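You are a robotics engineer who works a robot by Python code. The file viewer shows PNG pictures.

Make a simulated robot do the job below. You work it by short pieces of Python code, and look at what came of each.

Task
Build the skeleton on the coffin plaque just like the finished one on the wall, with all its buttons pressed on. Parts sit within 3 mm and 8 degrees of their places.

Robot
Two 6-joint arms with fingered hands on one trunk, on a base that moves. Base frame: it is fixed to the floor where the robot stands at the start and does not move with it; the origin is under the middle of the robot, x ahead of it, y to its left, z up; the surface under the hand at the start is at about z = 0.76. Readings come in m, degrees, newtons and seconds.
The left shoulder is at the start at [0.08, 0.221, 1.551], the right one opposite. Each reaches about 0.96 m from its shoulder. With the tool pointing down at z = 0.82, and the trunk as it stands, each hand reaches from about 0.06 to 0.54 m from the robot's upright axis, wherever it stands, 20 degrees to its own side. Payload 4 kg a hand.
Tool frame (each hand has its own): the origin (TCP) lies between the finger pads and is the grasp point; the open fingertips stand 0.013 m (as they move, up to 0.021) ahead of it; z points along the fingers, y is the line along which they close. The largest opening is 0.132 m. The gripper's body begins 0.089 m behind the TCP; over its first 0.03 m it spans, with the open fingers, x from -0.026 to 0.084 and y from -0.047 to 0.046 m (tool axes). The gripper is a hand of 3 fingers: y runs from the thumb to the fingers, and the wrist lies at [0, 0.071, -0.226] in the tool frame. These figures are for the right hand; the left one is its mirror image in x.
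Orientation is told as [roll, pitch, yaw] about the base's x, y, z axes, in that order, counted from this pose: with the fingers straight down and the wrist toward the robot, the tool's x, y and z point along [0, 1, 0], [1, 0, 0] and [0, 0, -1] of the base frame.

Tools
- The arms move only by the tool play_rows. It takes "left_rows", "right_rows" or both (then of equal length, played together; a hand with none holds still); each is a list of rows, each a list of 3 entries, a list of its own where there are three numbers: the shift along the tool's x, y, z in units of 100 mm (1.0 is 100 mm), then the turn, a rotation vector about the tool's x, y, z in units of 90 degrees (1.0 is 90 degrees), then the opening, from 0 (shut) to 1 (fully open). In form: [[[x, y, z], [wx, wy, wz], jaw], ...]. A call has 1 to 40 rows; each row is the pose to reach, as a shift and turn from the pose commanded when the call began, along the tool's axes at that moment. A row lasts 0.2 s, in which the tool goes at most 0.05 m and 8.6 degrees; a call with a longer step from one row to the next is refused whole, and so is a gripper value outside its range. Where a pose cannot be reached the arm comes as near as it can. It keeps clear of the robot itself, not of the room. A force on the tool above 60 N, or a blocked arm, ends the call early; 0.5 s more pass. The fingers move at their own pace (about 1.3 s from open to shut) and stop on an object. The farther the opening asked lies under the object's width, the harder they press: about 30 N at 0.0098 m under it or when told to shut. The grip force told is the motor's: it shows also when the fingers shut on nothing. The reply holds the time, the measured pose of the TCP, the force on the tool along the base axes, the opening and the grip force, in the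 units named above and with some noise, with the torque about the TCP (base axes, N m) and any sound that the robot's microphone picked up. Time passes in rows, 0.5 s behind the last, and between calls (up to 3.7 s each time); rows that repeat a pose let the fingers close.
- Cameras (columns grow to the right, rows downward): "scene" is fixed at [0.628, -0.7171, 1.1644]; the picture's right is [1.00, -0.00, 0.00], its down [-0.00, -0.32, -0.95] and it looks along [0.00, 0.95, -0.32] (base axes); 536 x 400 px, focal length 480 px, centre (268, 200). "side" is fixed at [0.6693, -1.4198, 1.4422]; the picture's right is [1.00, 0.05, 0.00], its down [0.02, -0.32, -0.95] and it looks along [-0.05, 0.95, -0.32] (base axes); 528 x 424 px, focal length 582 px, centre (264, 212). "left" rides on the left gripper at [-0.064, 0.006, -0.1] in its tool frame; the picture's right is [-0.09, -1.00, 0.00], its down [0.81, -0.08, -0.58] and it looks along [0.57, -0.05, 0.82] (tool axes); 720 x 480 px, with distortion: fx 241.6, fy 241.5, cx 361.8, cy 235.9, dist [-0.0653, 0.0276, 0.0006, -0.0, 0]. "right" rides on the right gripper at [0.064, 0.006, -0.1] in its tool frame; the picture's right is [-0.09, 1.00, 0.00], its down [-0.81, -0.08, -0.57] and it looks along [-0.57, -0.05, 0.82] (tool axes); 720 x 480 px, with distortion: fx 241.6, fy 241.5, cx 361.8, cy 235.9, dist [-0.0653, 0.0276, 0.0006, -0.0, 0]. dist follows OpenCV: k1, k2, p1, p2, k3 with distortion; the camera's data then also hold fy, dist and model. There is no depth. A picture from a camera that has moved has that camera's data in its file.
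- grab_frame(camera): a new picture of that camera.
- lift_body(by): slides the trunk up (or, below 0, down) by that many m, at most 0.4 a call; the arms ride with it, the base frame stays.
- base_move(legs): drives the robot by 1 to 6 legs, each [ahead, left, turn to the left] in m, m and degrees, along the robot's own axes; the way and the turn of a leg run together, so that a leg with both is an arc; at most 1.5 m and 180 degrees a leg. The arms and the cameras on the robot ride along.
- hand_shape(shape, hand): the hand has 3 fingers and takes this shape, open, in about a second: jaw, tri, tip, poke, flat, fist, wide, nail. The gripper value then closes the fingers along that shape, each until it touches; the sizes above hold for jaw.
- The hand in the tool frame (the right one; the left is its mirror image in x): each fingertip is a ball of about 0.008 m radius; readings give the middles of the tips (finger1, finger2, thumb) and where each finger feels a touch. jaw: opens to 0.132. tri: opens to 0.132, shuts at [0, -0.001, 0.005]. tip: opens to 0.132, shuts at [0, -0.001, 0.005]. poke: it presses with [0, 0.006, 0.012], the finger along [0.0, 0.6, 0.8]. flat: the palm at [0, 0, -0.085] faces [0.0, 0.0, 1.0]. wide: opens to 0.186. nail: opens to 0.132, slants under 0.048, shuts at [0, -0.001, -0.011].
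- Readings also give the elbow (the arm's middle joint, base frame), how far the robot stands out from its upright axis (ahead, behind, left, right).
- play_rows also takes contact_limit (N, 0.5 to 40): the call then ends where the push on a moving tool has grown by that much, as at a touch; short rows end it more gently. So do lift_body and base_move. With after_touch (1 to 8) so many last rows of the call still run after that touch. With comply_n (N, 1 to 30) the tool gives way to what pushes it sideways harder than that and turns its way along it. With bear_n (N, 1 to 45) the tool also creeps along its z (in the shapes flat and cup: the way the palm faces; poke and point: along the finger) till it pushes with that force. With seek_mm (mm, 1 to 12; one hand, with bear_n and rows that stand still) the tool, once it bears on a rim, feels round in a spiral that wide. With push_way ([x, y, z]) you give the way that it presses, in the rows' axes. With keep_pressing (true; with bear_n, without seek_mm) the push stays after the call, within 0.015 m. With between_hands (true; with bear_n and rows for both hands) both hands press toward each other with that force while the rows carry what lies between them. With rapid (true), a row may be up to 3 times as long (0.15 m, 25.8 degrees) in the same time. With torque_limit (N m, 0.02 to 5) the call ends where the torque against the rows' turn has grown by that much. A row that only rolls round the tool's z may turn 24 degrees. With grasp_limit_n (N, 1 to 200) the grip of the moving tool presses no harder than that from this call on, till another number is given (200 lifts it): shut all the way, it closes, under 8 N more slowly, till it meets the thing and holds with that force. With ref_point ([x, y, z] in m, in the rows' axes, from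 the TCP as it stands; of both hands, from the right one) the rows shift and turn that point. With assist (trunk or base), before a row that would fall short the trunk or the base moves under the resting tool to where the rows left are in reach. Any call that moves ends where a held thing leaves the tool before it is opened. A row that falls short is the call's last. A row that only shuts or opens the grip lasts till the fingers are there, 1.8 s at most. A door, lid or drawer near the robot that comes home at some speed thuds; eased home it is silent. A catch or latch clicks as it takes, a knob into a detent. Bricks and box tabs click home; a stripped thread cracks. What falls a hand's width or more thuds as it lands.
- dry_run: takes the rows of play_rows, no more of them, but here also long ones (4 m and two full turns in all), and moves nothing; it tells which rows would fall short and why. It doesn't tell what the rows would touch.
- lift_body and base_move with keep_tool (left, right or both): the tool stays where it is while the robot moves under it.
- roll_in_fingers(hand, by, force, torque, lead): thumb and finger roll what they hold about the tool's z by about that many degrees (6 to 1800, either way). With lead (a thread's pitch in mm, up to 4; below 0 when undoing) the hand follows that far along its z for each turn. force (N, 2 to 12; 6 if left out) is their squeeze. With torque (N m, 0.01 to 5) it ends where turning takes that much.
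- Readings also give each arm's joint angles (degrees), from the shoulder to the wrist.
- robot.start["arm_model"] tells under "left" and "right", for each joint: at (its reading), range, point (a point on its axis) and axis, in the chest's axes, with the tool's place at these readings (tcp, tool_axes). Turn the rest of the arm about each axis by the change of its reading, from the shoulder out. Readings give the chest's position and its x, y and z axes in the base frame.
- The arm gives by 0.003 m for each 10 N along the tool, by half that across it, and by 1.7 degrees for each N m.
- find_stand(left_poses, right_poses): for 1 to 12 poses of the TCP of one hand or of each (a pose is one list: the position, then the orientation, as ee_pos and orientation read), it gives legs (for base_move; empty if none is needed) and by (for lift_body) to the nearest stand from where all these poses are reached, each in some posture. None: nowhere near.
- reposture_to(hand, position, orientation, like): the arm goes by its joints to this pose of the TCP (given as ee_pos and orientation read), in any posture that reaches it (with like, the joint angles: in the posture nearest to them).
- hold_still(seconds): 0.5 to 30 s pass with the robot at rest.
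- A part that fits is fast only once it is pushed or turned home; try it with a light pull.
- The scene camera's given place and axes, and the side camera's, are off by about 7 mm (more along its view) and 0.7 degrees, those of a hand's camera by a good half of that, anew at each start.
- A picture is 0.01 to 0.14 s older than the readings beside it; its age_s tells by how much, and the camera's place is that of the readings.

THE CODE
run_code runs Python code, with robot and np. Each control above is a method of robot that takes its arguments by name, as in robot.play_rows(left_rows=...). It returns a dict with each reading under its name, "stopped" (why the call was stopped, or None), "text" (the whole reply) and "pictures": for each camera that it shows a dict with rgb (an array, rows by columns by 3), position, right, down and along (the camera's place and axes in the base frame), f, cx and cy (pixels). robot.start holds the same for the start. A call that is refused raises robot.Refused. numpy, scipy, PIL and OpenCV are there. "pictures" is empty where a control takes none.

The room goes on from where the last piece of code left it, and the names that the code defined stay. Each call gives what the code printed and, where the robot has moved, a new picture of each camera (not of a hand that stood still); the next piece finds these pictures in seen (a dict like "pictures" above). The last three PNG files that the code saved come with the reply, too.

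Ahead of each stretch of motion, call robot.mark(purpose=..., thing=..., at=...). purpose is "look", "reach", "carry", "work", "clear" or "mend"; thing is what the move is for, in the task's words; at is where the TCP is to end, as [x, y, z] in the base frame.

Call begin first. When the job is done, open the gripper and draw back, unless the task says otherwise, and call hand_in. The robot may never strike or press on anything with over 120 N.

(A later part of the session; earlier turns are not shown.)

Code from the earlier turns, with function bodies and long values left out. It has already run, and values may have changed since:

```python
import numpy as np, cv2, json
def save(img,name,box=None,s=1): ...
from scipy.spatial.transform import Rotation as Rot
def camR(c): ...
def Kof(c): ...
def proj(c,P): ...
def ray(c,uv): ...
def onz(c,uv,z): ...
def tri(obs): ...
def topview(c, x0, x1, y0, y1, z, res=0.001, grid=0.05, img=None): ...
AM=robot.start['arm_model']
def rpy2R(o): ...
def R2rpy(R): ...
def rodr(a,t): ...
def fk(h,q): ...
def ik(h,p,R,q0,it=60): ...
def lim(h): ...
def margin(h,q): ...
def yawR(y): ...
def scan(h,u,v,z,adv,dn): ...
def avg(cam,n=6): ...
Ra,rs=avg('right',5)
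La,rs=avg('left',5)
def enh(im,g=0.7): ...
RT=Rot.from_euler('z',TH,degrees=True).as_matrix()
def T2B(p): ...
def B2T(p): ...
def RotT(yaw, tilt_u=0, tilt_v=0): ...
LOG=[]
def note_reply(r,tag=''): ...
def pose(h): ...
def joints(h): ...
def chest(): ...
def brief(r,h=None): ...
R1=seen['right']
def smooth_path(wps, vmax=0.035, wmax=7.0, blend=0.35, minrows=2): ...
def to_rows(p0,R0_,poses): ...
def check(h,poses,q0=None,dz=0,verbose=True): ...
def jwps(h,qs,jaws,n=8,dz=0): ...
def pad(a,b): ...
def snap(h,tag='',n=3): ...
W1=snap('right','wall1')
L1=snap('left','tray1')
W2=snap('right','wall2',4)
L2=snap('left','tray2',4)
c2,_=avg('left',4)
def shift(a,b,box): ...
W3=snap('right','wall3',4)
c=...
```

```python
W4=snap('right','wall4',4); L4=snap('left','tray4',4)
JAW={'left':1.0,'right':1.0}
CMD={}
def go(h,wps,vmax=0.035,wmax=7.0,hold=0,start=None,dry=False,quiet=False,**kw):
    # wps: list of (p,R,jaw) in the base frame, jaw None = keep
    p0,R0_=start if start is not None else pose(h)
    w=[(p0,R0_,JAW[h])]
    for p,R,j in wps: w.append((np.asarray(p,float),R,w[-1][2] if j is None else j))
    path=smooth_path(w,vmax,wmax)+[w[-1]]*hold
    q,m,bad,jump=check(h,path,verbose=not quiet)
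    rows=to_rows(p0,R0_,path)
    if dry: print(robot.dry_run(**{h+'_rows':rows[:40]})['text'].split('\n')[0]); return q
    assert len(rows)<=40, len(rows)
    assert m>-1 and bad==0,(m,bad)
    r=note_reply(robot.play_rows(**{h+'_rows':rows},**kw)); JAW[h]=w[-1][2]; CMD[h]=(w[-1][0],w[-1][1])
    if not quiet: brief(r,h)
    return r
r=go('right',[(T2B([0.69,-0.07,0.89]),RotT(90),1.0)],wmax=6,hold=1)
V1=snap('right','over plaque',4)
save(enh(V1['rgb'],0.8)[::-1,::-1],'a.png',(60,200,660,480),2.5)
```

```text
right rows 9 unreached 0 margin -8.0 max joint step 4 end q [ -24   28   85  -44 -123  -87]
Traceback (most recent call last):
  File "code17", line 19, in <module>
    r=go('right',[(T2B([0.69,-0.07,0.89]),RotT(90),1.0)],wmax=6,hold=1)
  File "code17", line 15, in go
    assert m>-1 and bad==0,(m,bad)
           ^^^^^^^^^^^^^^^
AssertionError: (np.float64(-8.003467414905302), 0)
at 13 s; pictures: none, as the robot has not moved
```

```python
def camT(c):
    d=dict(c)
    for k in ('position','right','down','along'): d[k]=B2T(c[k])
    return d
save(topview(camT(W4),0.62,0.92,-0.32,0.2,0.781,0.0005),'a.png')
save(topview(camT(R1),0.45,0.92,-0.48,0.05,0.778,0.0005),'b.png')
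save(topview(camT(L1),0.45,0.92,-0.12,0.52,0.778,0.0005),'c.png')
```

```text
at 13 s; pictures: a.png, b.png, c.png
```

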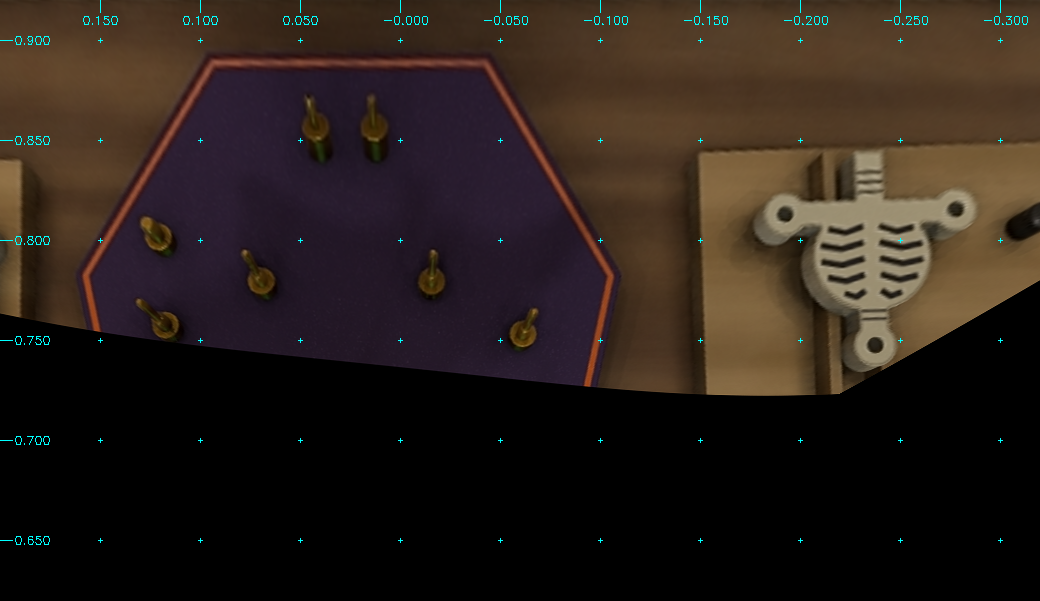

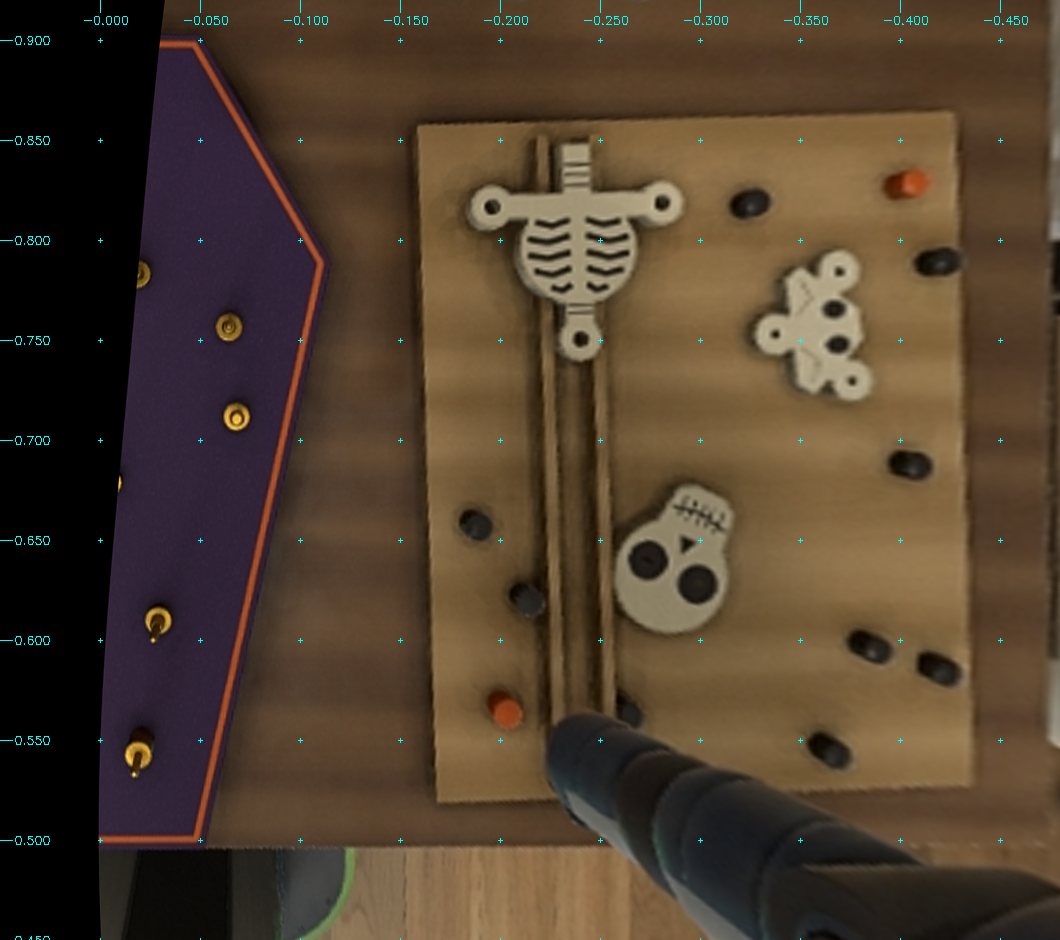

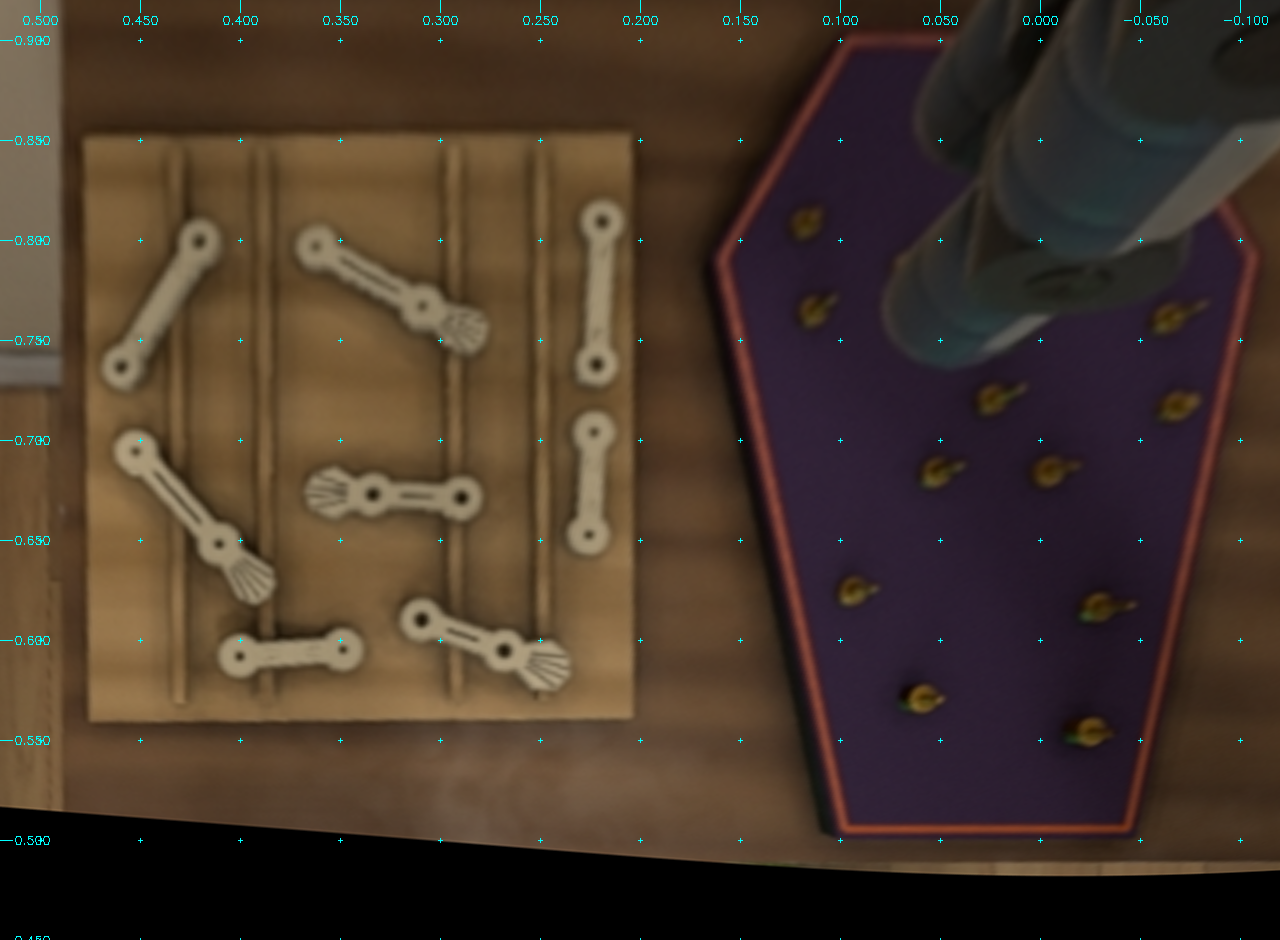

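```python
def solve(h,pT,R,dz=0,q0=None):
    cp,cR=chest(); cp=cp+[0,0,dz]; p=cR.T@(T2B(pT)-cp); Rr=cR.T@R
    best=None
    seeds=[q0] if q0 is not None else [[0,40,70,a,-90,b] for a,b in ((-40,-100),(40,100),(0,0))]
    for s in seeds:
        q,ok=ik(h,p,Rr,s,40)
        if ok:
            q=(q+180)%360-180
            if q[4]>0: q=np.array([q[0],q[1],q[2],(q[3]+360)%360-180,-q[4],(q[5]+360)%360-180])
            m=margin(h,q)
            if best is None or m>best[1]: best=(q,m)
            if m>0: break
    return best if best else (None,-99)
def yaws(h,u,v,z,dz=0,step=10,mm=2):
    ys=np.arange(-180,180,step); ok=[solve(h,[u,v,z],RotT(y),dz)[1]>mm for y in ys]
    out=[];s=None
    for y,o in zip(list(ys)+[180],ok+[False]):
        if o and s is None: s=y
        if not o and s is not None: out.append((int(s),int(y-step))); s=None
    return out
import time; t0=time.time()
locs=[('right','rib pick',0.795,-0.238),('right','rib place',0.762,0.026),('right','skull pick',0.635,-0.288),('right','skull place',0.85,0.026),('right','pelvis pick',0.755,-0.362),('right','pelvis pl',0.695,0.026),
('right','btn far',0.83,-0.41),('right','btn near',0.55,-0.37),('right','btn near2',0.565,-0.2),('right','kneeL',0.62,0.095),('right','elbowL',0.762,0.116),('right','kneeR',0.612,-0.028),
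('left','thighA',0.774,0.22),('left','thighB',0.768,0.44),('left','foreA',0.672,0.311),('left','foreB',0.602,0.289),('left','upA',0.678,0.225),('left','upB',0.594,0.375),('left','shinA',0.782,0.335),('left','shinB',0.671,0.431),
('left','thighL',0.65,0.075),('left','thighR',0.646,-0.015),('left','foreL',0.785,0.118),('left','foreR',0.734,-0.065),('left','upL',0.772,0.092),('left','upR',0.77,-0.04),('left','shinL',0.594,0.078),('left','shinR',0.58,-0.024)]
for h,n,u,v in locs:
    print(h,n.ljust(12),'z.79',yaws(h,u,v,0.79),' z.84',yaws(h,u,v,0.84),'  | trunk+.05 z.79',yaws(h,u,v,0.79,0.05))
print(time.time()-t0)
```

```text
right rib pick     z.79 [(-170, -50), (50, 170)]  z.84 [(-170, -70), (70, 170)]   | trunk+.05 z.79 [(-170, -80), (70, 170)]
right rib place    z.79 [(-180, -170), (-140, -50), (90, 170)]  z.84 [(-180, -170), (-140, -30), (70, 170)]   | trunk+.05 z.79 [(-180, -170), (-140, -70), (120, 170)]
right skull pick   z.79 [(-180, -90), (80, 160)]  z.84 [(-170, -100), (90, 160)]   | trunk+.05 z.79 [(-180, -80), (60, 160)]
right skull place  z.79 [(-180, -170), (-150, -120), (160, 170)]  z.84 [(-180, -170), (-150, -100), (140, 170)]   | trunk+.05 z.79 []
right pelvis pick  z.79 [(-180, -70), (40, 150)]  z.84 [(-180, -90), (60, 150)]   | trunk+.05 z.79 [(-180, -70), (40, 150)]
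right pelvis pl    z.79 [(-180, -170), (-140, -40), (90, 170)]  z.84 [(-180, -170), (-140, -50), (110, 170)]   | trunk+.05 z.79 [(-180, -170), (-140, 0), (50, 170)]
right btn far      z.79 [(-180, -120), (90, 150)]  z.84 [(-180, -100), (70, 150)]   | trunk+.05 z.79 [(-180, -140), (110, 150), (170, 170)]
right btn near     z.79 [(-180, -110), (70, 140), (170, 170)]  z.84 [(-180, -120), (80, 140), (170, 170)]   | trunk+.05 z.79 [(-180, -100), (50, 150), (170, 170)]
right btn near2    z.79 [(-160, -90), (90, 170)]  z.84 [(-160, -100), (100, 170)]   | trunk+.05 z.79 [(-160, -70), (80, 170)]
right kneeL        z.79 [(-180, -160), (-130, -30), (110, 170)]  z.84 [(-180, -160), (-130, -50), (120, 170)]   | trunk+.05 z.79 [(-180, -160), (-130, -10), (90, 170)]
right elbowL       z.79 [(-180, -160), (-140, -70), (140, 170)]  z.84 [(-180, -160), (-140, -60), (120, 170)]   | trunk+.05 z.79 [(-180, -160), (-140, -100), (160, 170)]
right kneeR        z.79 [(-180, -170), (-140, -60), (110, 170)]  z.84 [(-180, -170), (-140, -70), (120, 170)]   | trunk+.05 z.79 [(-180, -170), (-140, -40), (100, 170)]
left thighA       z.79 [(-170, -50), (50, 170)]  z.84 [(-170, -70), (70, 170)]   | trunk+.05 z.79 [(-170, -60), (60, 170)]
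left thighB       z.79 [(-180, -170), (-150, -40), (90, 170)]  z.84 [(-180, -170), (-150, -20), (60, 170)]   | trunk+.05 z.79 [(-180, -170), (-150, -70), (110, 170)]
left foreA        z.79 [(-180, -180), (-160, -70), (90, 170)]  z.84 [(-180, -180), (-150, -80), (100, 170)]   | trunk+.05 z.79 [(-180, -180), (-160, -50), (80, 170)]
left foreB        z.79 [(-180, -180), (-160, -80), (100, 170)]  z.84 [(-180, -180), (-160, -90), (110, 170)]   | trunk+.05 z.79 [(-180, -180), (-160, -60), (80, 170)]
left upA          z.79 [(-170, -80), (80, 170)]  z.84 [(-170, -90), (90, 170)]   | trunk+.05 z.79 [(-170, -70), (70, 170)]
left upB          z.79 [(-180, -170), (-150, -60), (110, 170)]  z.84 [(-180, -170), (-140, -70), (120, 170)]   | trunk+.05 z.79 [(-180, -170), (-150, -50), (90, 170)]
left shinA        z.79 [(-180, -180), (-160, -40), (60, 170)]  z.84 [(-180, -180), (-160, -60), (80, 170)]   | trunk+.05 z.79 [(-180, -180), (-160, -60), (90, 170)]
left shinB        z.79 [(-180, -170), (-140, -50), (100, 170)]  z.84 [(-180, -170), (-140, -60), (110, 170)]   | trunk+.05 z.79 [(-180, -170), (-140, -30), (80, 170)]
left thighL       z.79 [(-180, -100), (60, 150)]  z.84 [(-180, -110), (70, 150)]   | trunk+.05 z.79 [(-180, -80), (50, 150), (170, 170)]
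left thighR       z.79 [(-180, -100), (50, 140), (170, 170)]  z.84 [(-180, -110), (60, 140), (170, 170)]   | trunk+.05 z.79 [(-180, -90), (30, 140), (160, 170)]
left foreL        z.79 [(-180, -60), (40, 160)]  z.84 [(-180, -80), (60, 160)]   | trunk+.05 z.79 [(-180, -90), (70, 160)]
left foreR        z.79 [(-180, -90), (30, 140), (160, 170)]  z.84 [(-180, -90), (30, 140), (170, 170)]   | trunk+.05 z.79 [(-180, -110), (60, 140), (160, 170)]
left upL          z.79 [(-180, -50), (20, 150)]  z.84 [(-180, -80), (60, 150)]   | trunk+.05 z.79 [(-180, -80), (60, 160)]
left upR          z.79 [(-180, -100), (60, 140), (170, 170)]  z.84 [(-180, -80), (40, 140), (170, 170)]   | trunk+.05 z.79 [(-180, -130), (80, 140), (170, 170)]
left shinL        z.79 [(-180, -110), (70, 150), (170, 170)]  z.84 [(-180, -120), (80, 150), (170, 170)]   | trunk+.05 z.79 [(-180, -90), (50, 150), (170, 170)]
left shinR        z.79 [(-180, -120), (50, 130), (160, 170)]  z.84 [(-180, -130), (60, 130), (160, 170)]   | trunk+.05 z.79 [(-180, -100), (40, 140), (160, 170)]
99.0091860294342
at 13 s; pictures: none, as the robot has not moved
```

```python
print(solve('right',[0.72,-0.05,0.86],RotT(90,12)))
for dz in (0,-0.02,-0.04): print(dz,[ (np.round(solve('right',p,RotT(90),dz)[0])) for p in ([0.762,0.026,0.785],[0.762,0.026,0.83],[0.795,-0.238,0.78],[0.795,-0.238,0.83])])
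r=go('right',[(T2B([0.72,-0.05,0.86]),RotT(90,12),1.0)],wmax=5,hold=2)
V1=snap('right','over plaque',4)
save(enh(V1['rgb'],0.8)[::-1,::-1],'a.png',(60,200,660,480),2.5)
```

```text
(array([ -27.15913996,   25.46365405,   82.85910314,  -44.20119076,
       -112.42344864,  -74.4358757 ]), np.float64(2.5765513618741522))
Traceback (most recent call last):
  File "code20", line 3, in <module>
    for dz in (0,-0.02,-0.04): print(dz,[ (np.round(solve('right',p,RotT(90),dz)[0])) for p in ([0.762,0.026,0.785],[0.762,0.026,0.83],[0.795,-0.238,0.78],[0.795,-0.238,0.83])])
                                           ~~~~~~~~^^^^^^^^^^^^^^^^^^^^^^^^^^^^^^^^^
TypeError: loop of ufunc does not support argument 0 of type NoneType which has no callable rint method
at 13 s; pictures: none, as the robot has not moved
```

```python
def sq(h,p,R,dz=0):
    q,m=solve(h,p,R,dz); return 'none' if q is None else '%s m%.0f'%(np.round(q).astype(int).tolist(),m)
for dz in (0,-0.02,-0.04,-0.06):
    print(dz,[sq('right',p,RotT(90),dz) for p in ([0.762,0.026,0.785],[0.762,0.026,0.82],[0.795,-0.238,0.78],[0.795,-0.238,0.82],[0.82,0.026,0.785],[0.82,0.026,0.82])])
```

```text
0 ['none', '[-30, 50, 35, -35, -104, -63] m11', '[-5, 37, 51, -40, -92, -85] m23', '[-5, 36, 59, -40, -97, -89] m18', 'none', 'none']
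-0.02 ['[-30, 51, 29, -35, -101, -61] m14', '[-30, 48, 40, -36, -108, -66] m7', '[-5, 37, 55, -40, -95, -87] m20', '[-5, 36, 62, -41, -100, -91] m15', 'none', 'none']
-0.04 ['[-30, 49, 36, -35, -105, -64] m10', '[-30, 48, 45, -37, -111, -68] m4', '[-5, 36, 59, -40, -97, -89] m18', '[-5, 37, 65, -41, -102, -94] m13', 'none', 'none']
-0.06 ['[-30, 48, 42, -36, -108, -66] m7', '[-30, 48, 49, -38, -114, -70] m1', '[-5, 36, 62, -41, -100, -91] m15', '[-5, 37, 67, -41, -105, -96] m10', 'none', 'none']
at 13 s; pictures: none, as the robot has not moved
```

```python
def solve(h,pT,R,off=(0,0,0),q0=None):
    if np.isscalar(off): off=(0,0,off)
    cp,cR=chest(); cp=cp+T2B(off); p=cR.T@(T2B(pT)-cp); Rr=cR.T@R
    best=None
    yy=R2rpy(RT.T@R)[2]; s0=(1 if h=='right' else 1)*np.sign(yy)
    seeds=[q0] if q0 is not None else [[0,40,70,a,-90,b] for a,b in (((-40,-100),(40,100),(0,0)) if (yy>0)==(h=='right') else ((40,100),(-40,-100),(0,0)))]
    for s in seeds:
        q,ok=ik(h,p,Rr,s,40)
        if ok:
            q=(q+180)%360-180
            if q[4]>0: q=np.array([q[0],q[1],q[2],(q[3]+360)%360-180,-q[4],(q[5]+360)%360-180])
            best=(q,margin(h,q)); break
    return best if best else (None,-99)
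jobs=[('right','rib pick',0.795,-0.238,90),('right','rib place',0.762,0.026,90),('right','skull pick',0.66,-0.295,-117),('right','skull place',0.82,0.026,90),('right','skull place2',0.85,0.026,130),('right','pelvis pick',0.755,-0.362,-173),('right','pelvis pl',0.695,0.026,90),
('right','btn far',0.83,-0.41,135),('right','btn near',0.55,-0.37,125),('right','btn near2',0.565,-0.2,140),('right','kneeL',0.62,0.095,160),('right','elbowL',0.762,0.116,160),('right','kneeR',0.612,-0.028,150),('right','eye',0.85,0.04,165),
('left','thighB',0.768,0.44,-122),('left','thighL',0.65,0.075,-124),('left','thighA',0.774,0.22,88),('left','thighR',0.646,-0.015,111),('left','foreA',0.672,0.311,177.5),('left','foreL',0.785,0.118,95),('left','foreB',0.602,0.289,160),('left','foreR',0.734,-0.065,95),('left','upA',0.678,0.225,87),('left','upL',0.772,0.092,24),('left','upB',0.594,0.375,183),('left','upR',0.77,-0.04,150),('left','shinA',0.782,0.335,150),('left','shinL',0.594,0.078,122),('left','shinB',0.671,0.431,132),('left','shinR',0.58,-0.024,83)]
offs=[(0,0,-0.03),(0.04,0.03,0),(0.04,0.03,0.03),(0.04,0.0,0.02),(0.04,0.06,0.02)]
print(offs)
for h,n,u,v,y in jobs:
    s=''
    for o in offs:
        for z in (0.78,0.82):
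            q,m=solve(h,[u,v,z],RotT(y),o); s+='%4.0f/%-3s'%(m,'' if q is None else int(q[2]))
        s+=' |'
    print(h[0],n.ljust(12),s)
```

```text
[(0, 0, -0.03), (0.04, 0.03, 0), (0.04, 0.03, 0.03), (0.04, 0.0, 0.02), (0.04, 0.06, 0.02)]
r rib pick       19/56   14/63  |  20/65   15/72  |  24/59   19/67  |  21/61   16/68  |  25/62   20/69  |
r rib place      13/31    6/42  |   8/50    3/58  |  14/43    7/53  |  13/37    6/48  |  11/52    5/60  |
r skull pick     18/95   13/100 |  17/97   12/102 |  21/92   16/98  |  22/96   17/101 |  18/91   13/97  |
r skull place   -99/    -99/    | -99/     13/33  | -99/     10/12  | -99/    -99/    | -99/     15/36  |
r skull place2  -99/    -99/    |  33/35   34/46  |  12/13   36/38  | -99/     30/32  |  34/36   37/47  |
r pelvis pick    17/83   16/88  |  23/85   21/90  |  25/80   23/86  |  21/84   18/90  |  28/79   26/85  |
r pelvis pl       1/59   -4/66  |   0/70   -5/76  |   4/64   -1/71  |   3/61   -3/68  |   3/71   -2/77  |
r btn far        29/57   26/64  |  25/62   23/69  |  28/56   25/64  |  30/61   27/68  |  24/55   21/63  |
r btn near       29/117  24/122 |  24/117  22/122 |  26/112  24/118 |  31/115  25/121 |  20/112  18/118 |
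r btn near2      29/118  24/123 |  27/120  21/125 |  32/115  25/121 |  31/116  25/122 |  30/117  24/123 |
r kneeL          29/86   24/91  |  31/92   25/98  |  35/88   29/94  |  33/85   27/91  |  34/93   29/99  |
r elbowL         45/50   40/57  |  43/62   38/69  |  48/56   42/64  |  47/52   41/60  |  46/64   40/71  |
r kneeR          27/101  21/106 |  30/106  25/111 |  34/101  29/107 |  31/100  26/105 |  35/105  29/111 |
r eye            30/31   40/43  |  41/50   37/58  |  41/42   40/53  |  37/38   42/49  |  39/51   35/59  |
l thighB         36/70   33/76  |  38/78   35/84  |  41/73   37/79  |  37/72   34/79  |  43/76   39/83  |
l thighL         17/93   12/98  |  16/93   12/99  |  20/89   15/95  |  21/93   16/99  |  18/87   13/93  |
l thighA         15/62   10/68  |  16/70   11/76  |  20/64   15/72  |  17/65   12/72  |  21/67   16/74  |
l thighR         36/94   31/99  |  35/95   32/100 |  37/90   34/96  |  39/94   36/100 |  33/89   30/95  |
l foreA           8/102   7/107 |   6/106   4/111 |   6/101   5/107 |  11/102  10/107 |   1/103   0/109 |
l foreL          26/62   21/68  |  28/69   23/75  |  32/63   27/70  |  29/66   23/73  |  33/64   28/71  |
l foreB          26/113  24/118 |  25/115  23/121 |  27/111  25/117 |  32/111  29/117 |  21/113  19/119 |
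l foreR          36/66   31/72  |  40/68   35/74  |  45/62   39/70  |  40/68   35/75  |  46/60   40/67  |
l upA             6/87    1/92  |  10/92    5/97  |  13/87    8/93  |  10/88    5/94  |  15/89   10/95  |
l upL            -1/32   -9/43  |  -2/44   -9/53  |   5/34   -4/47  |  -0/41   -8/51  |   5/33   -3/46  |
l upB            14/111  12/116 |  13/115  12/120 |  15/110  13/116 |  19/110  17/116 |   9/113   7/119 |
l upR            -1/70   -1/75  |  -6/71   -6/78  |  -6/66   -6/73  |  -2/72   -3/78  |  -7/64   -7/71  |
l shinA          40/73   37/79  |  39/81   36/86  |  41/76   38/82  |  44/75   40/82  |  37/79   34/85  |
l shinL          35/110  29/115 |  31/111  28/116 |  34/106  31/112 |  37/109  32/115 |  28/106  26/112 |
l shinB          21/84   16/89  |  22/91   17/96  |  26/86   21/92  |  24/84   19/90  |  26/91   21/96  |
l shinR          21/100  16/105 |  28/100  23/105 |  32/95   27/101 |  29/99   23/105 |  33/94   28/100 |
at 13 s; pictures: none, as the robot has not moved
```

```python
robot.mark(purpose='reach',thing='ribcage',at=T2B([0.79,-0.238,0.82]).tolist())
r=note_reply(robot.base_move(legs=[[0.04,0.03,0]])); brief(r); print(r['robot x, y, heading'],B2T(r['chest position']))
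r=go('right',[(T2B([0.745,-0.045,0.865]),RotT(90,14),1.0)],wmax=5,hold=2)
V1=snap('right','over plaque',4); L5=snap('left','tray5',4)
save(enh(V1['rgb'],0.8)[::-1,::-1],'a.png',(60,200,660,480),2.5)
```

```text
left T [0.6931 0.3787 0.9234] rpyT [  0.    0.2 -99.9] F [0.5, 0.4, -0.8] op 0.1319 grip 0.1 q [   7   16  109  -40 -106 -125]
right T [0.7965 0.0183 0.9318] rpyT [-35.1  -0.1  90. ] F [0.4, -0.5, 0.2] op 0.1319 grip 0.0 q [ -33   23   92  -54 -105  -63]
t 14.9 stopped: None
[0.1415, 0.0845, 20.4] [0.16326102 0.03018491 1.3341    ]
right rows 9 unreached 0 margin 3.1 max joint step 3 end q [ -26   21   90  -45 -112  -76]
right T [ 0.7458 -0.0454  0.8637] rpyT [-14.   0.  90.] F [-0.2, -1.0, 0.1] op 0.1319 grip 0.0 q [ -26   20   92  -45 -112  -77]
t 16.9 stopped: None
at 17 s; pictures: scene, right, left, side, a.png
```

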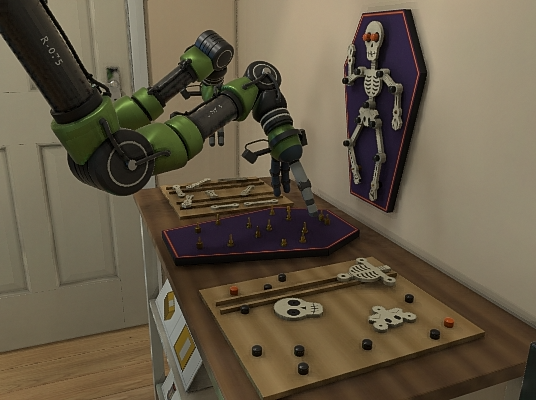

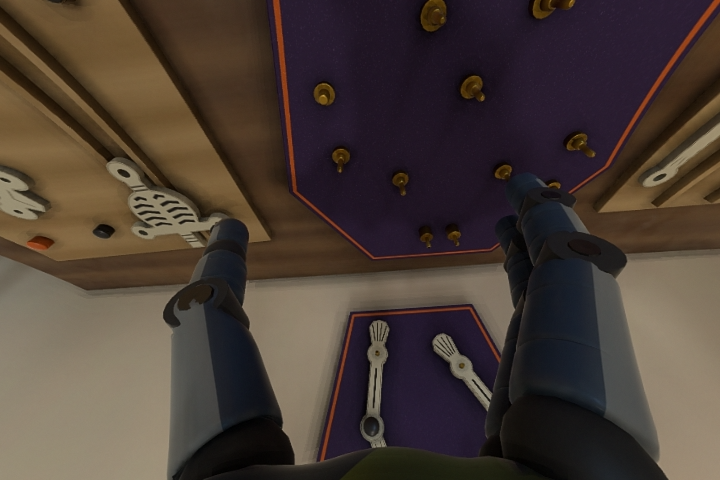

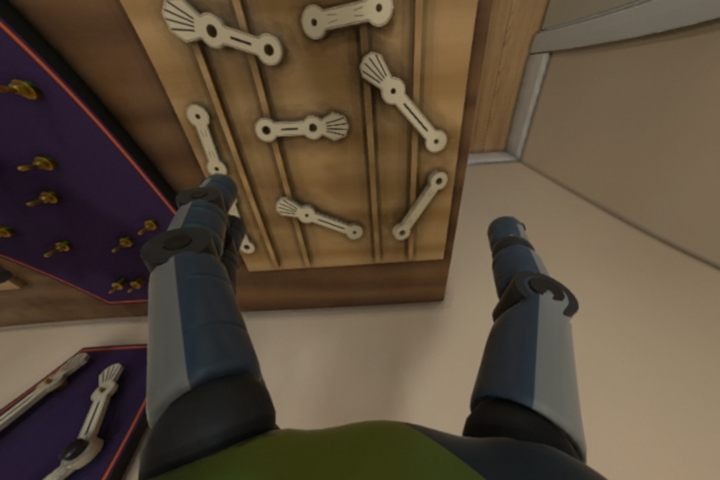

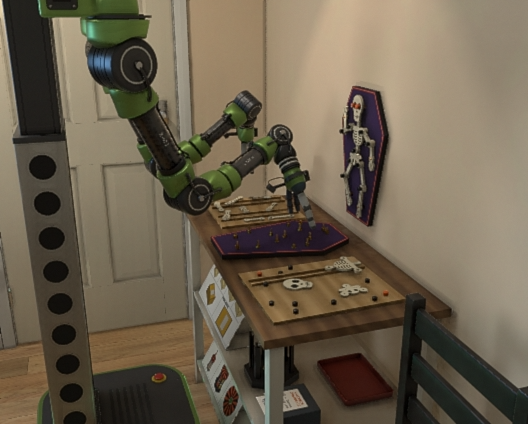

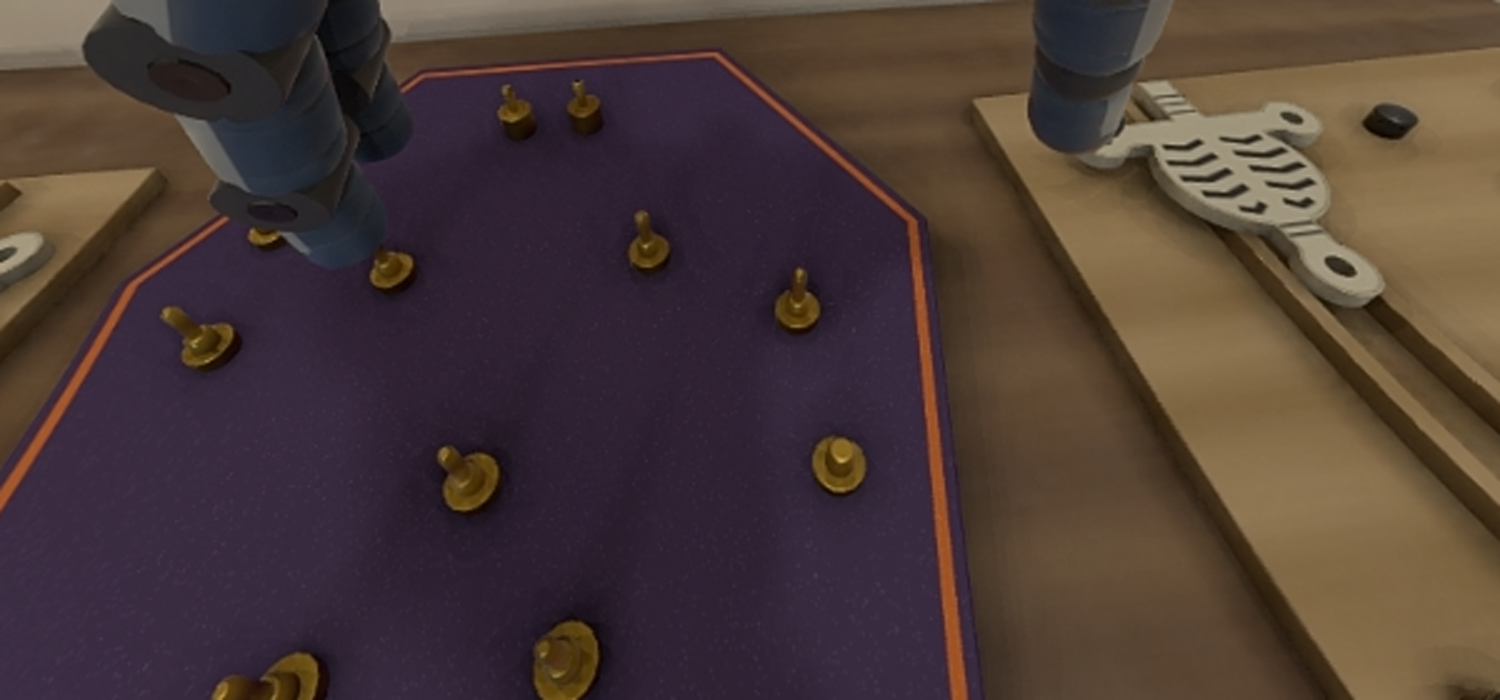

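```python
r=go('right',[(T2B([0.785,-0.19,0.85]),RotT(90,4),0.65),(T2B([0.795,-0.238,0.825]),RotT(90),0.55)],hold=2)
print(r['right_fingertips'])
V2=snap('right','over rib',4)
save(enh(V2['rgb'],0.8)[::-1,::-1],'a.png',(200,200,520,480),4)
```

```text
right rows 10 unreached 0 margin 3.5 max joint step 4 end q [  -2   29   73  -41 -100  -95]
right T [ 0.7952 -0.2373  0.8245] rpyT [ 0.   0.2 90.1] F [0.3, 0.3, 0.2] op 0.0718 grip 0.0 q [  -2   28   74  -41 -101  -96]
t 19.6 stopped: None
[[0.0127, 0.0442, 0.0044], [-0.0117, 0.0444, 0.005], [0.0001, -0.0446, 0.0036]]
at 20 s; pictures: scene, right, side, a.png
```

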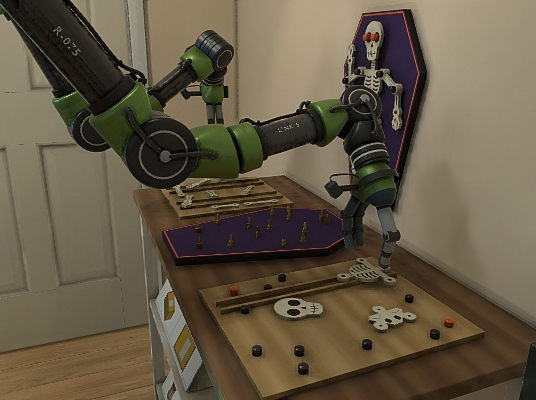

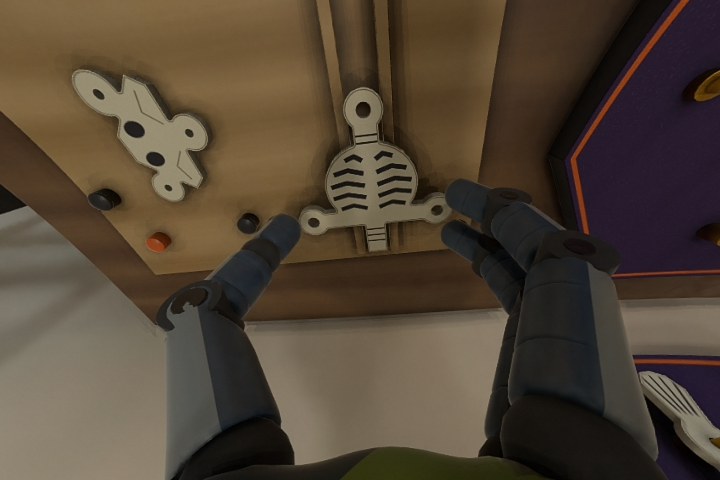

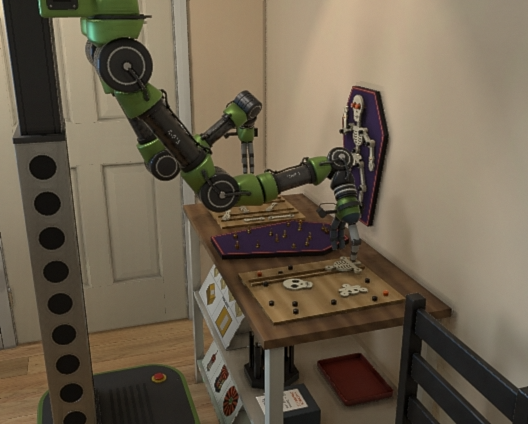

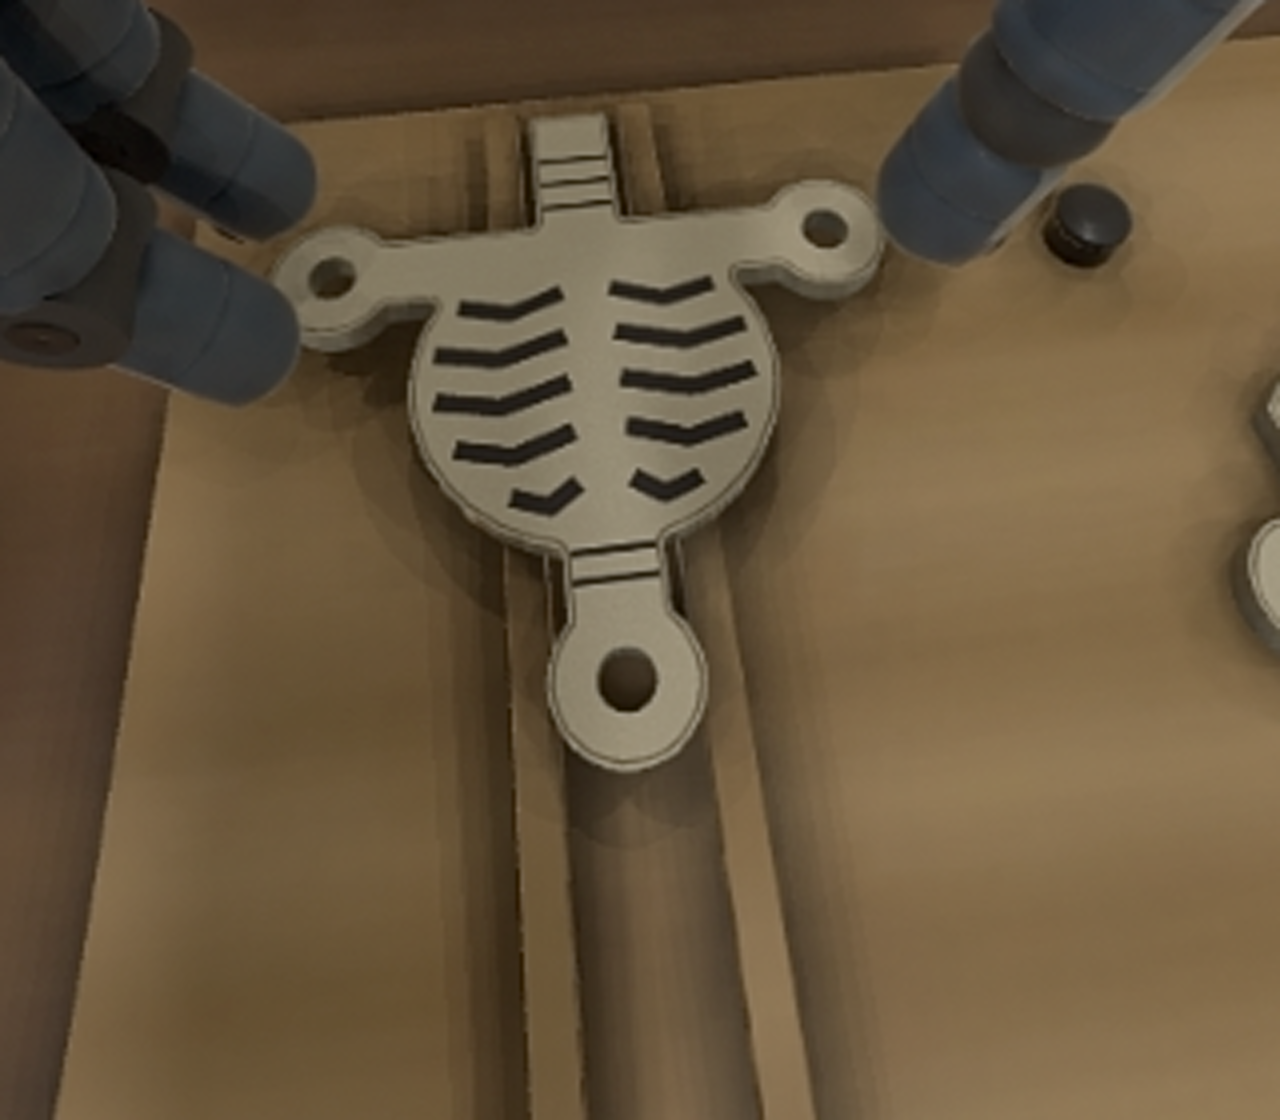

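```python
from scipy.optimize import least_squares
from scipy import ndimage as ndi
CAL={'right':np.zeros(7),'left':np.zeros(7)}   # rotvec (rad, camera axes), shift (m, camera axes), focal scale
def corr(c,x,e=None):
    # c: camera in the table frame as reported; x: mount error; e: this view's own error
    d=dict(c); R=camR(c); x=np.array(x,float)
    if e is not None: x=x+np.r_[e,0]
    d['position']=np.asarray(c['position'])+R.T@x[3:6]
    R2=Rot.from_rotvec(x[:3]).as_matrix().T@R
    d['right'],d['down'],d['along']=R2
    d['f']=c['f']*(1+x[6]); d['fy']=c['fy']*(1+x[6]); return d
VW={}
def addview(n,h,c): VW[n]=dict(h=h,c=camT(c),e=np.zeros(6),gray=cv2.cvtColor(c['rgb'],cv2.COLOR_RGB2GRAY).astype(np.float32))
def cam(n): v=VW[n]; return corr(v['c'],CAL[v['h']],v['e'])
for n,c in dict(R0=Ra,R1=R1,W1=W1,W4=W4,V1=V1,V2=V2).items(): addview(n,'right',c)
for n,c in dict(L0=La,L1=L1,L4=L4,L5=L5).items(): addview(n,'left',c)
def patch(c,img,P,half,res,A=np.eye(3)[:,:2]):
    k=int(round(half/res)); g=np.arange(-k,k+1)*res
    G=P+g[:,None,None]*A[:,0]+g[None,:,None]*A[:,1]
    uv=proj(c,G).astype(np.float32)
    inside=(uv[...,0].min()>1)&(uv[...,0].max()<718)&(uv[...,1].min()>1)&(uv[...,1].max()<478)&(((P-c['position'])@c['along'])>0.02)
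    return cv2.remap(img,uv[...,0],uv[...,1],cv2.INTER_CUBIC),inside
def match(ref,n,P,half,search=0.006,res=0.0003,A=np.eye(3)[:,:2],blur=1.5):
    # P lies on the reference view's ray; gives its pixel in view n
    t,i1=patch(cam(ref),VW[ref]['gray'],P,half,res,A); c=cam(n)
    s,_=patch(c,VW[n]['gray'],P,half+search,res,A); _,i2=patch(c,VW[n]['gray'],P,half*0.9,res,A)
    if not(i1 and i2): return None,0
    t=cv2.GaussianBlur(t,(0,0),blur); s=cv2.GaussianBlur(s,(0,0),blur)
    M=cv2.matchTemplate(s,t,cv2.TM_CCOEFF_NORMED); i,j=np.unravel_index(M.argmax(),M.shape)
    if i in (0,M.shape[0]-1) or j in (0,M.shape[1]-1): return None,0
    g=np.array([M[i+1,j]-M[i-1,j],M[i,j+1]-M[i,j-1]])/2
    hxy=(M[i+1,j+1]-M[i+1,j-1]-M[i-1,j+1]+M[i-1,j-1])/4
    H=np.array([[M[i+1,j]-2*M[i,j]+M[i-1,j],hxy],[hxy,M[i,j+1]-2*M[i,j]+M[i,j-1]]])
    d=np.array([i,j])-np.clip(np.linalg.solve(H,g),-1,1)-(np.array(M.shape)-1)/2
    return proj(c,P+A@d*res),M[i,j]
FT={}
WALL=np.array([[0,0],[0,1.],[1.,0]])
def addfeat(name,ref,uv,z=None,half=0.008,u=None):
    c=cam(ref)
    if u is None: P=onz(c,uv,z)[0]; A=np.eye(3)[:,:2]
    else: r_=ray(c,uv)[0]; P=c['position']+r_*(u-c['position'][0])/r_[0]; A=WALL
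    FT[name]=dict(ref=ref,uv=np.array(uv,float),P=P,half=half,A=A,obs={},skip=set())
def track(names=None,views=None,search=0.006,thr=0.9):
    for name in names or FT:
        f=FT[name]; c=cam(f['ref']); r_=ray(c,f['uv'])[0]; nrm=np.cross(f['A'][:,0],f['A'][:,1])
        P=c['position']+r_*((f['P']-c['position'])@nrm)/(r_@nrm); f['obs'][f['ref']]=f['uv']
        for n in views or VW:
            if n==f['ref'] or n in f['skip']: continue
            uv,s=match(f['ref'],n,P,f['half'],search,A=f['A'])
            if s>thr: f['obs'][n]=uv
            else: f['obs'].pop(n,None)
addfeat('rib_l','V2',(350,183),0.783,0.011); addfeat('rib_r','V2',(394,180),0.783,0.011); addfeat('rib_w','V2',(365,137),0.783,0.007); addfeat('rib_c','V2',(372,198),0.783,0.012)
addfeat('pel_a','V2',(145,144),0.775,0.012); 
addfeat('skull_n','R0',(447,41),0.775,0.012); addfeat('skull_e','R0',(432,45),0.775,0.014)
addfeat('pq_sr','V1',(294.5,191),0.776,0.006); addfeat('pq_tr','V1',(373,257.5),0.776,0.006); addfeat('pq_tl','W4',(452.5,147),0.776,0.006); addfeat('pq_sl','V1',(607,166),0.776,0.006)
addfeat('pq_br','R1',(119,74),0.776,0.006); addfeat('pq_bl','L1',(188,21),0.776,0.006)
addfeat('tr_a','R0',(386,212),0.768,0.005); addfeat('tr_b','R0',(698,77),0.768,0.005); addfeat('tr_c','V1',(270,240),0.768,0.004)
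addfeat('w_br','V1',(352,313),u=0.935,half=0.007); addfeat('w_bl','V1',(470,306),u=0.935,half=0.007); addfeat('w_f1','V1',(379,331),u=0.918,half=0.008); addfeat('w_f2','V1',(446,347),u=0.918,half=0.008)
addfeat('w_pel','W4',(389,357),u=0.918,half=0.012); addfeat('w_rib','W4',(396,428),u=0.924,half=0.014)
for nm,uv,z in [('fB_h',(240,76),0.783),('fB_e',(316,99),0.783),('fA_h',(370,163),0.777),('fA_e',(307,167),0.783),('sB_f',(411,116),0.783),('sB_k',(463,177),0.783),('sA_f',(321,234),0.783),('uB_1',(358,76),0.777),('uB_2',(419,67),0.785),('uA_1',(244,154),0.775),('tB_1',(463,211),0.783)]:
    addfeat(nm,'L4',uv,z,0.008)
track(search=0.01,thr=0.88)
for k,f in FT.items(): print(k,np.round(f['P'],3),list(f['obs']))
```

```text
rib_l [ 0.788 -0.245  0.783] ['V2', 'R1', 'W4', 'V1']
rib_r [ 0.789 -0.218  0.783] ['V2', 'R1', 'W4', 'V1']
rib_w [ 0.762 -0.234  0.783] ['V2', 'R1', 'W4', 'V1']
rib_c [ 0.8   -0.232  0.783] ['V2', 'R1', 'W4', 'V1']
pel_a [ 0.754 -0.37   0.775] ['V2', 'R0', 'R1', 'L1']
skull_n [ 0.647 -0.297  0.775] ['R0', 'R1']
skull_e [ 0.633 -0.294  0.775] ['R0', 'R1']
pq_sr [ 0.786 -0.106  0.776] ['V1', 'R1', 'W4']
pq_tr [ 0.894 -0.043  0.776] ['V1', 'R1', 'W1', 'W4']
pq_tl [0.898 0.098 0.776] ['W4', 'W1', 'V1']
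pq_sl [0.787 0.162 0.776] ['V1', 'W4']
pq_br [ 0.5   -0.048  0.776] ['R1', 'L1']
pq_bl [0.507 0.1   0.776] ['L1']
tr_a [ 0.52  -0.45   0.768] ['R0', 'R1']
tr_b [ 0.87  -0.442  0.768] ['R0', 'R1', 'W1', 'W4', 'V1', 'V2', 'L1']
tr_c [ 0.857 -0.158  0.768] ['V1', 'R1', 'W1', 'W4', 'L1', 'L4', 'L5']
w_br [ 0.935 -0.073  0.826] ['V1', 'W1', 'W4']
w_bl [0.935 0.067 0.827] ['V1', 'W1', 'W4']
w_f1 [ 0.918 -0.042  0.855] ['V1', 'W4', 'V2']
w_f2 [0.918 0.024 0.875] ['V1', 'W4']
w_pel [ 0.918 -0.003  1.011] ['W4', 'W1']
w_rib [ 9.240e-01 -1.000e-03  1.075e+00] ['W4', 'W1']
fB_h [0.584 0.251 0.783] ['L4']
fB_e [0.607 0.312 0.783] ['L4', 'L1', 'L5']
fA_h [0.67  0.356 0.777] ['L4', 'L5']
fA_e [0.667 0.292 0.783] ['L4', 'L1', 'L5']
sB_f [0.628 0.396 0.783] ['L4', 'L0', 'L5']
sB_k [0.69  0.452 0.783] ['L4', 'L0', 'L1', 'L5']
sA_f [0.75  0.292 0.783] ['L4', 'L5']
uB_1 [0.593 0.351 0.777] ['L4', 'L1', 'L5']
uB_2 [0.59  0.401 0.785] ['L4', 'L1']
uA_1 [0.65  0.228 0.775] ['L4', 'L1', 'L5']
tB_1 [0.732 0.458 0.783] ['L4', 'L0', 'L1', 'L5']
at 20 s; pictures: none, as the robot has not moved
```

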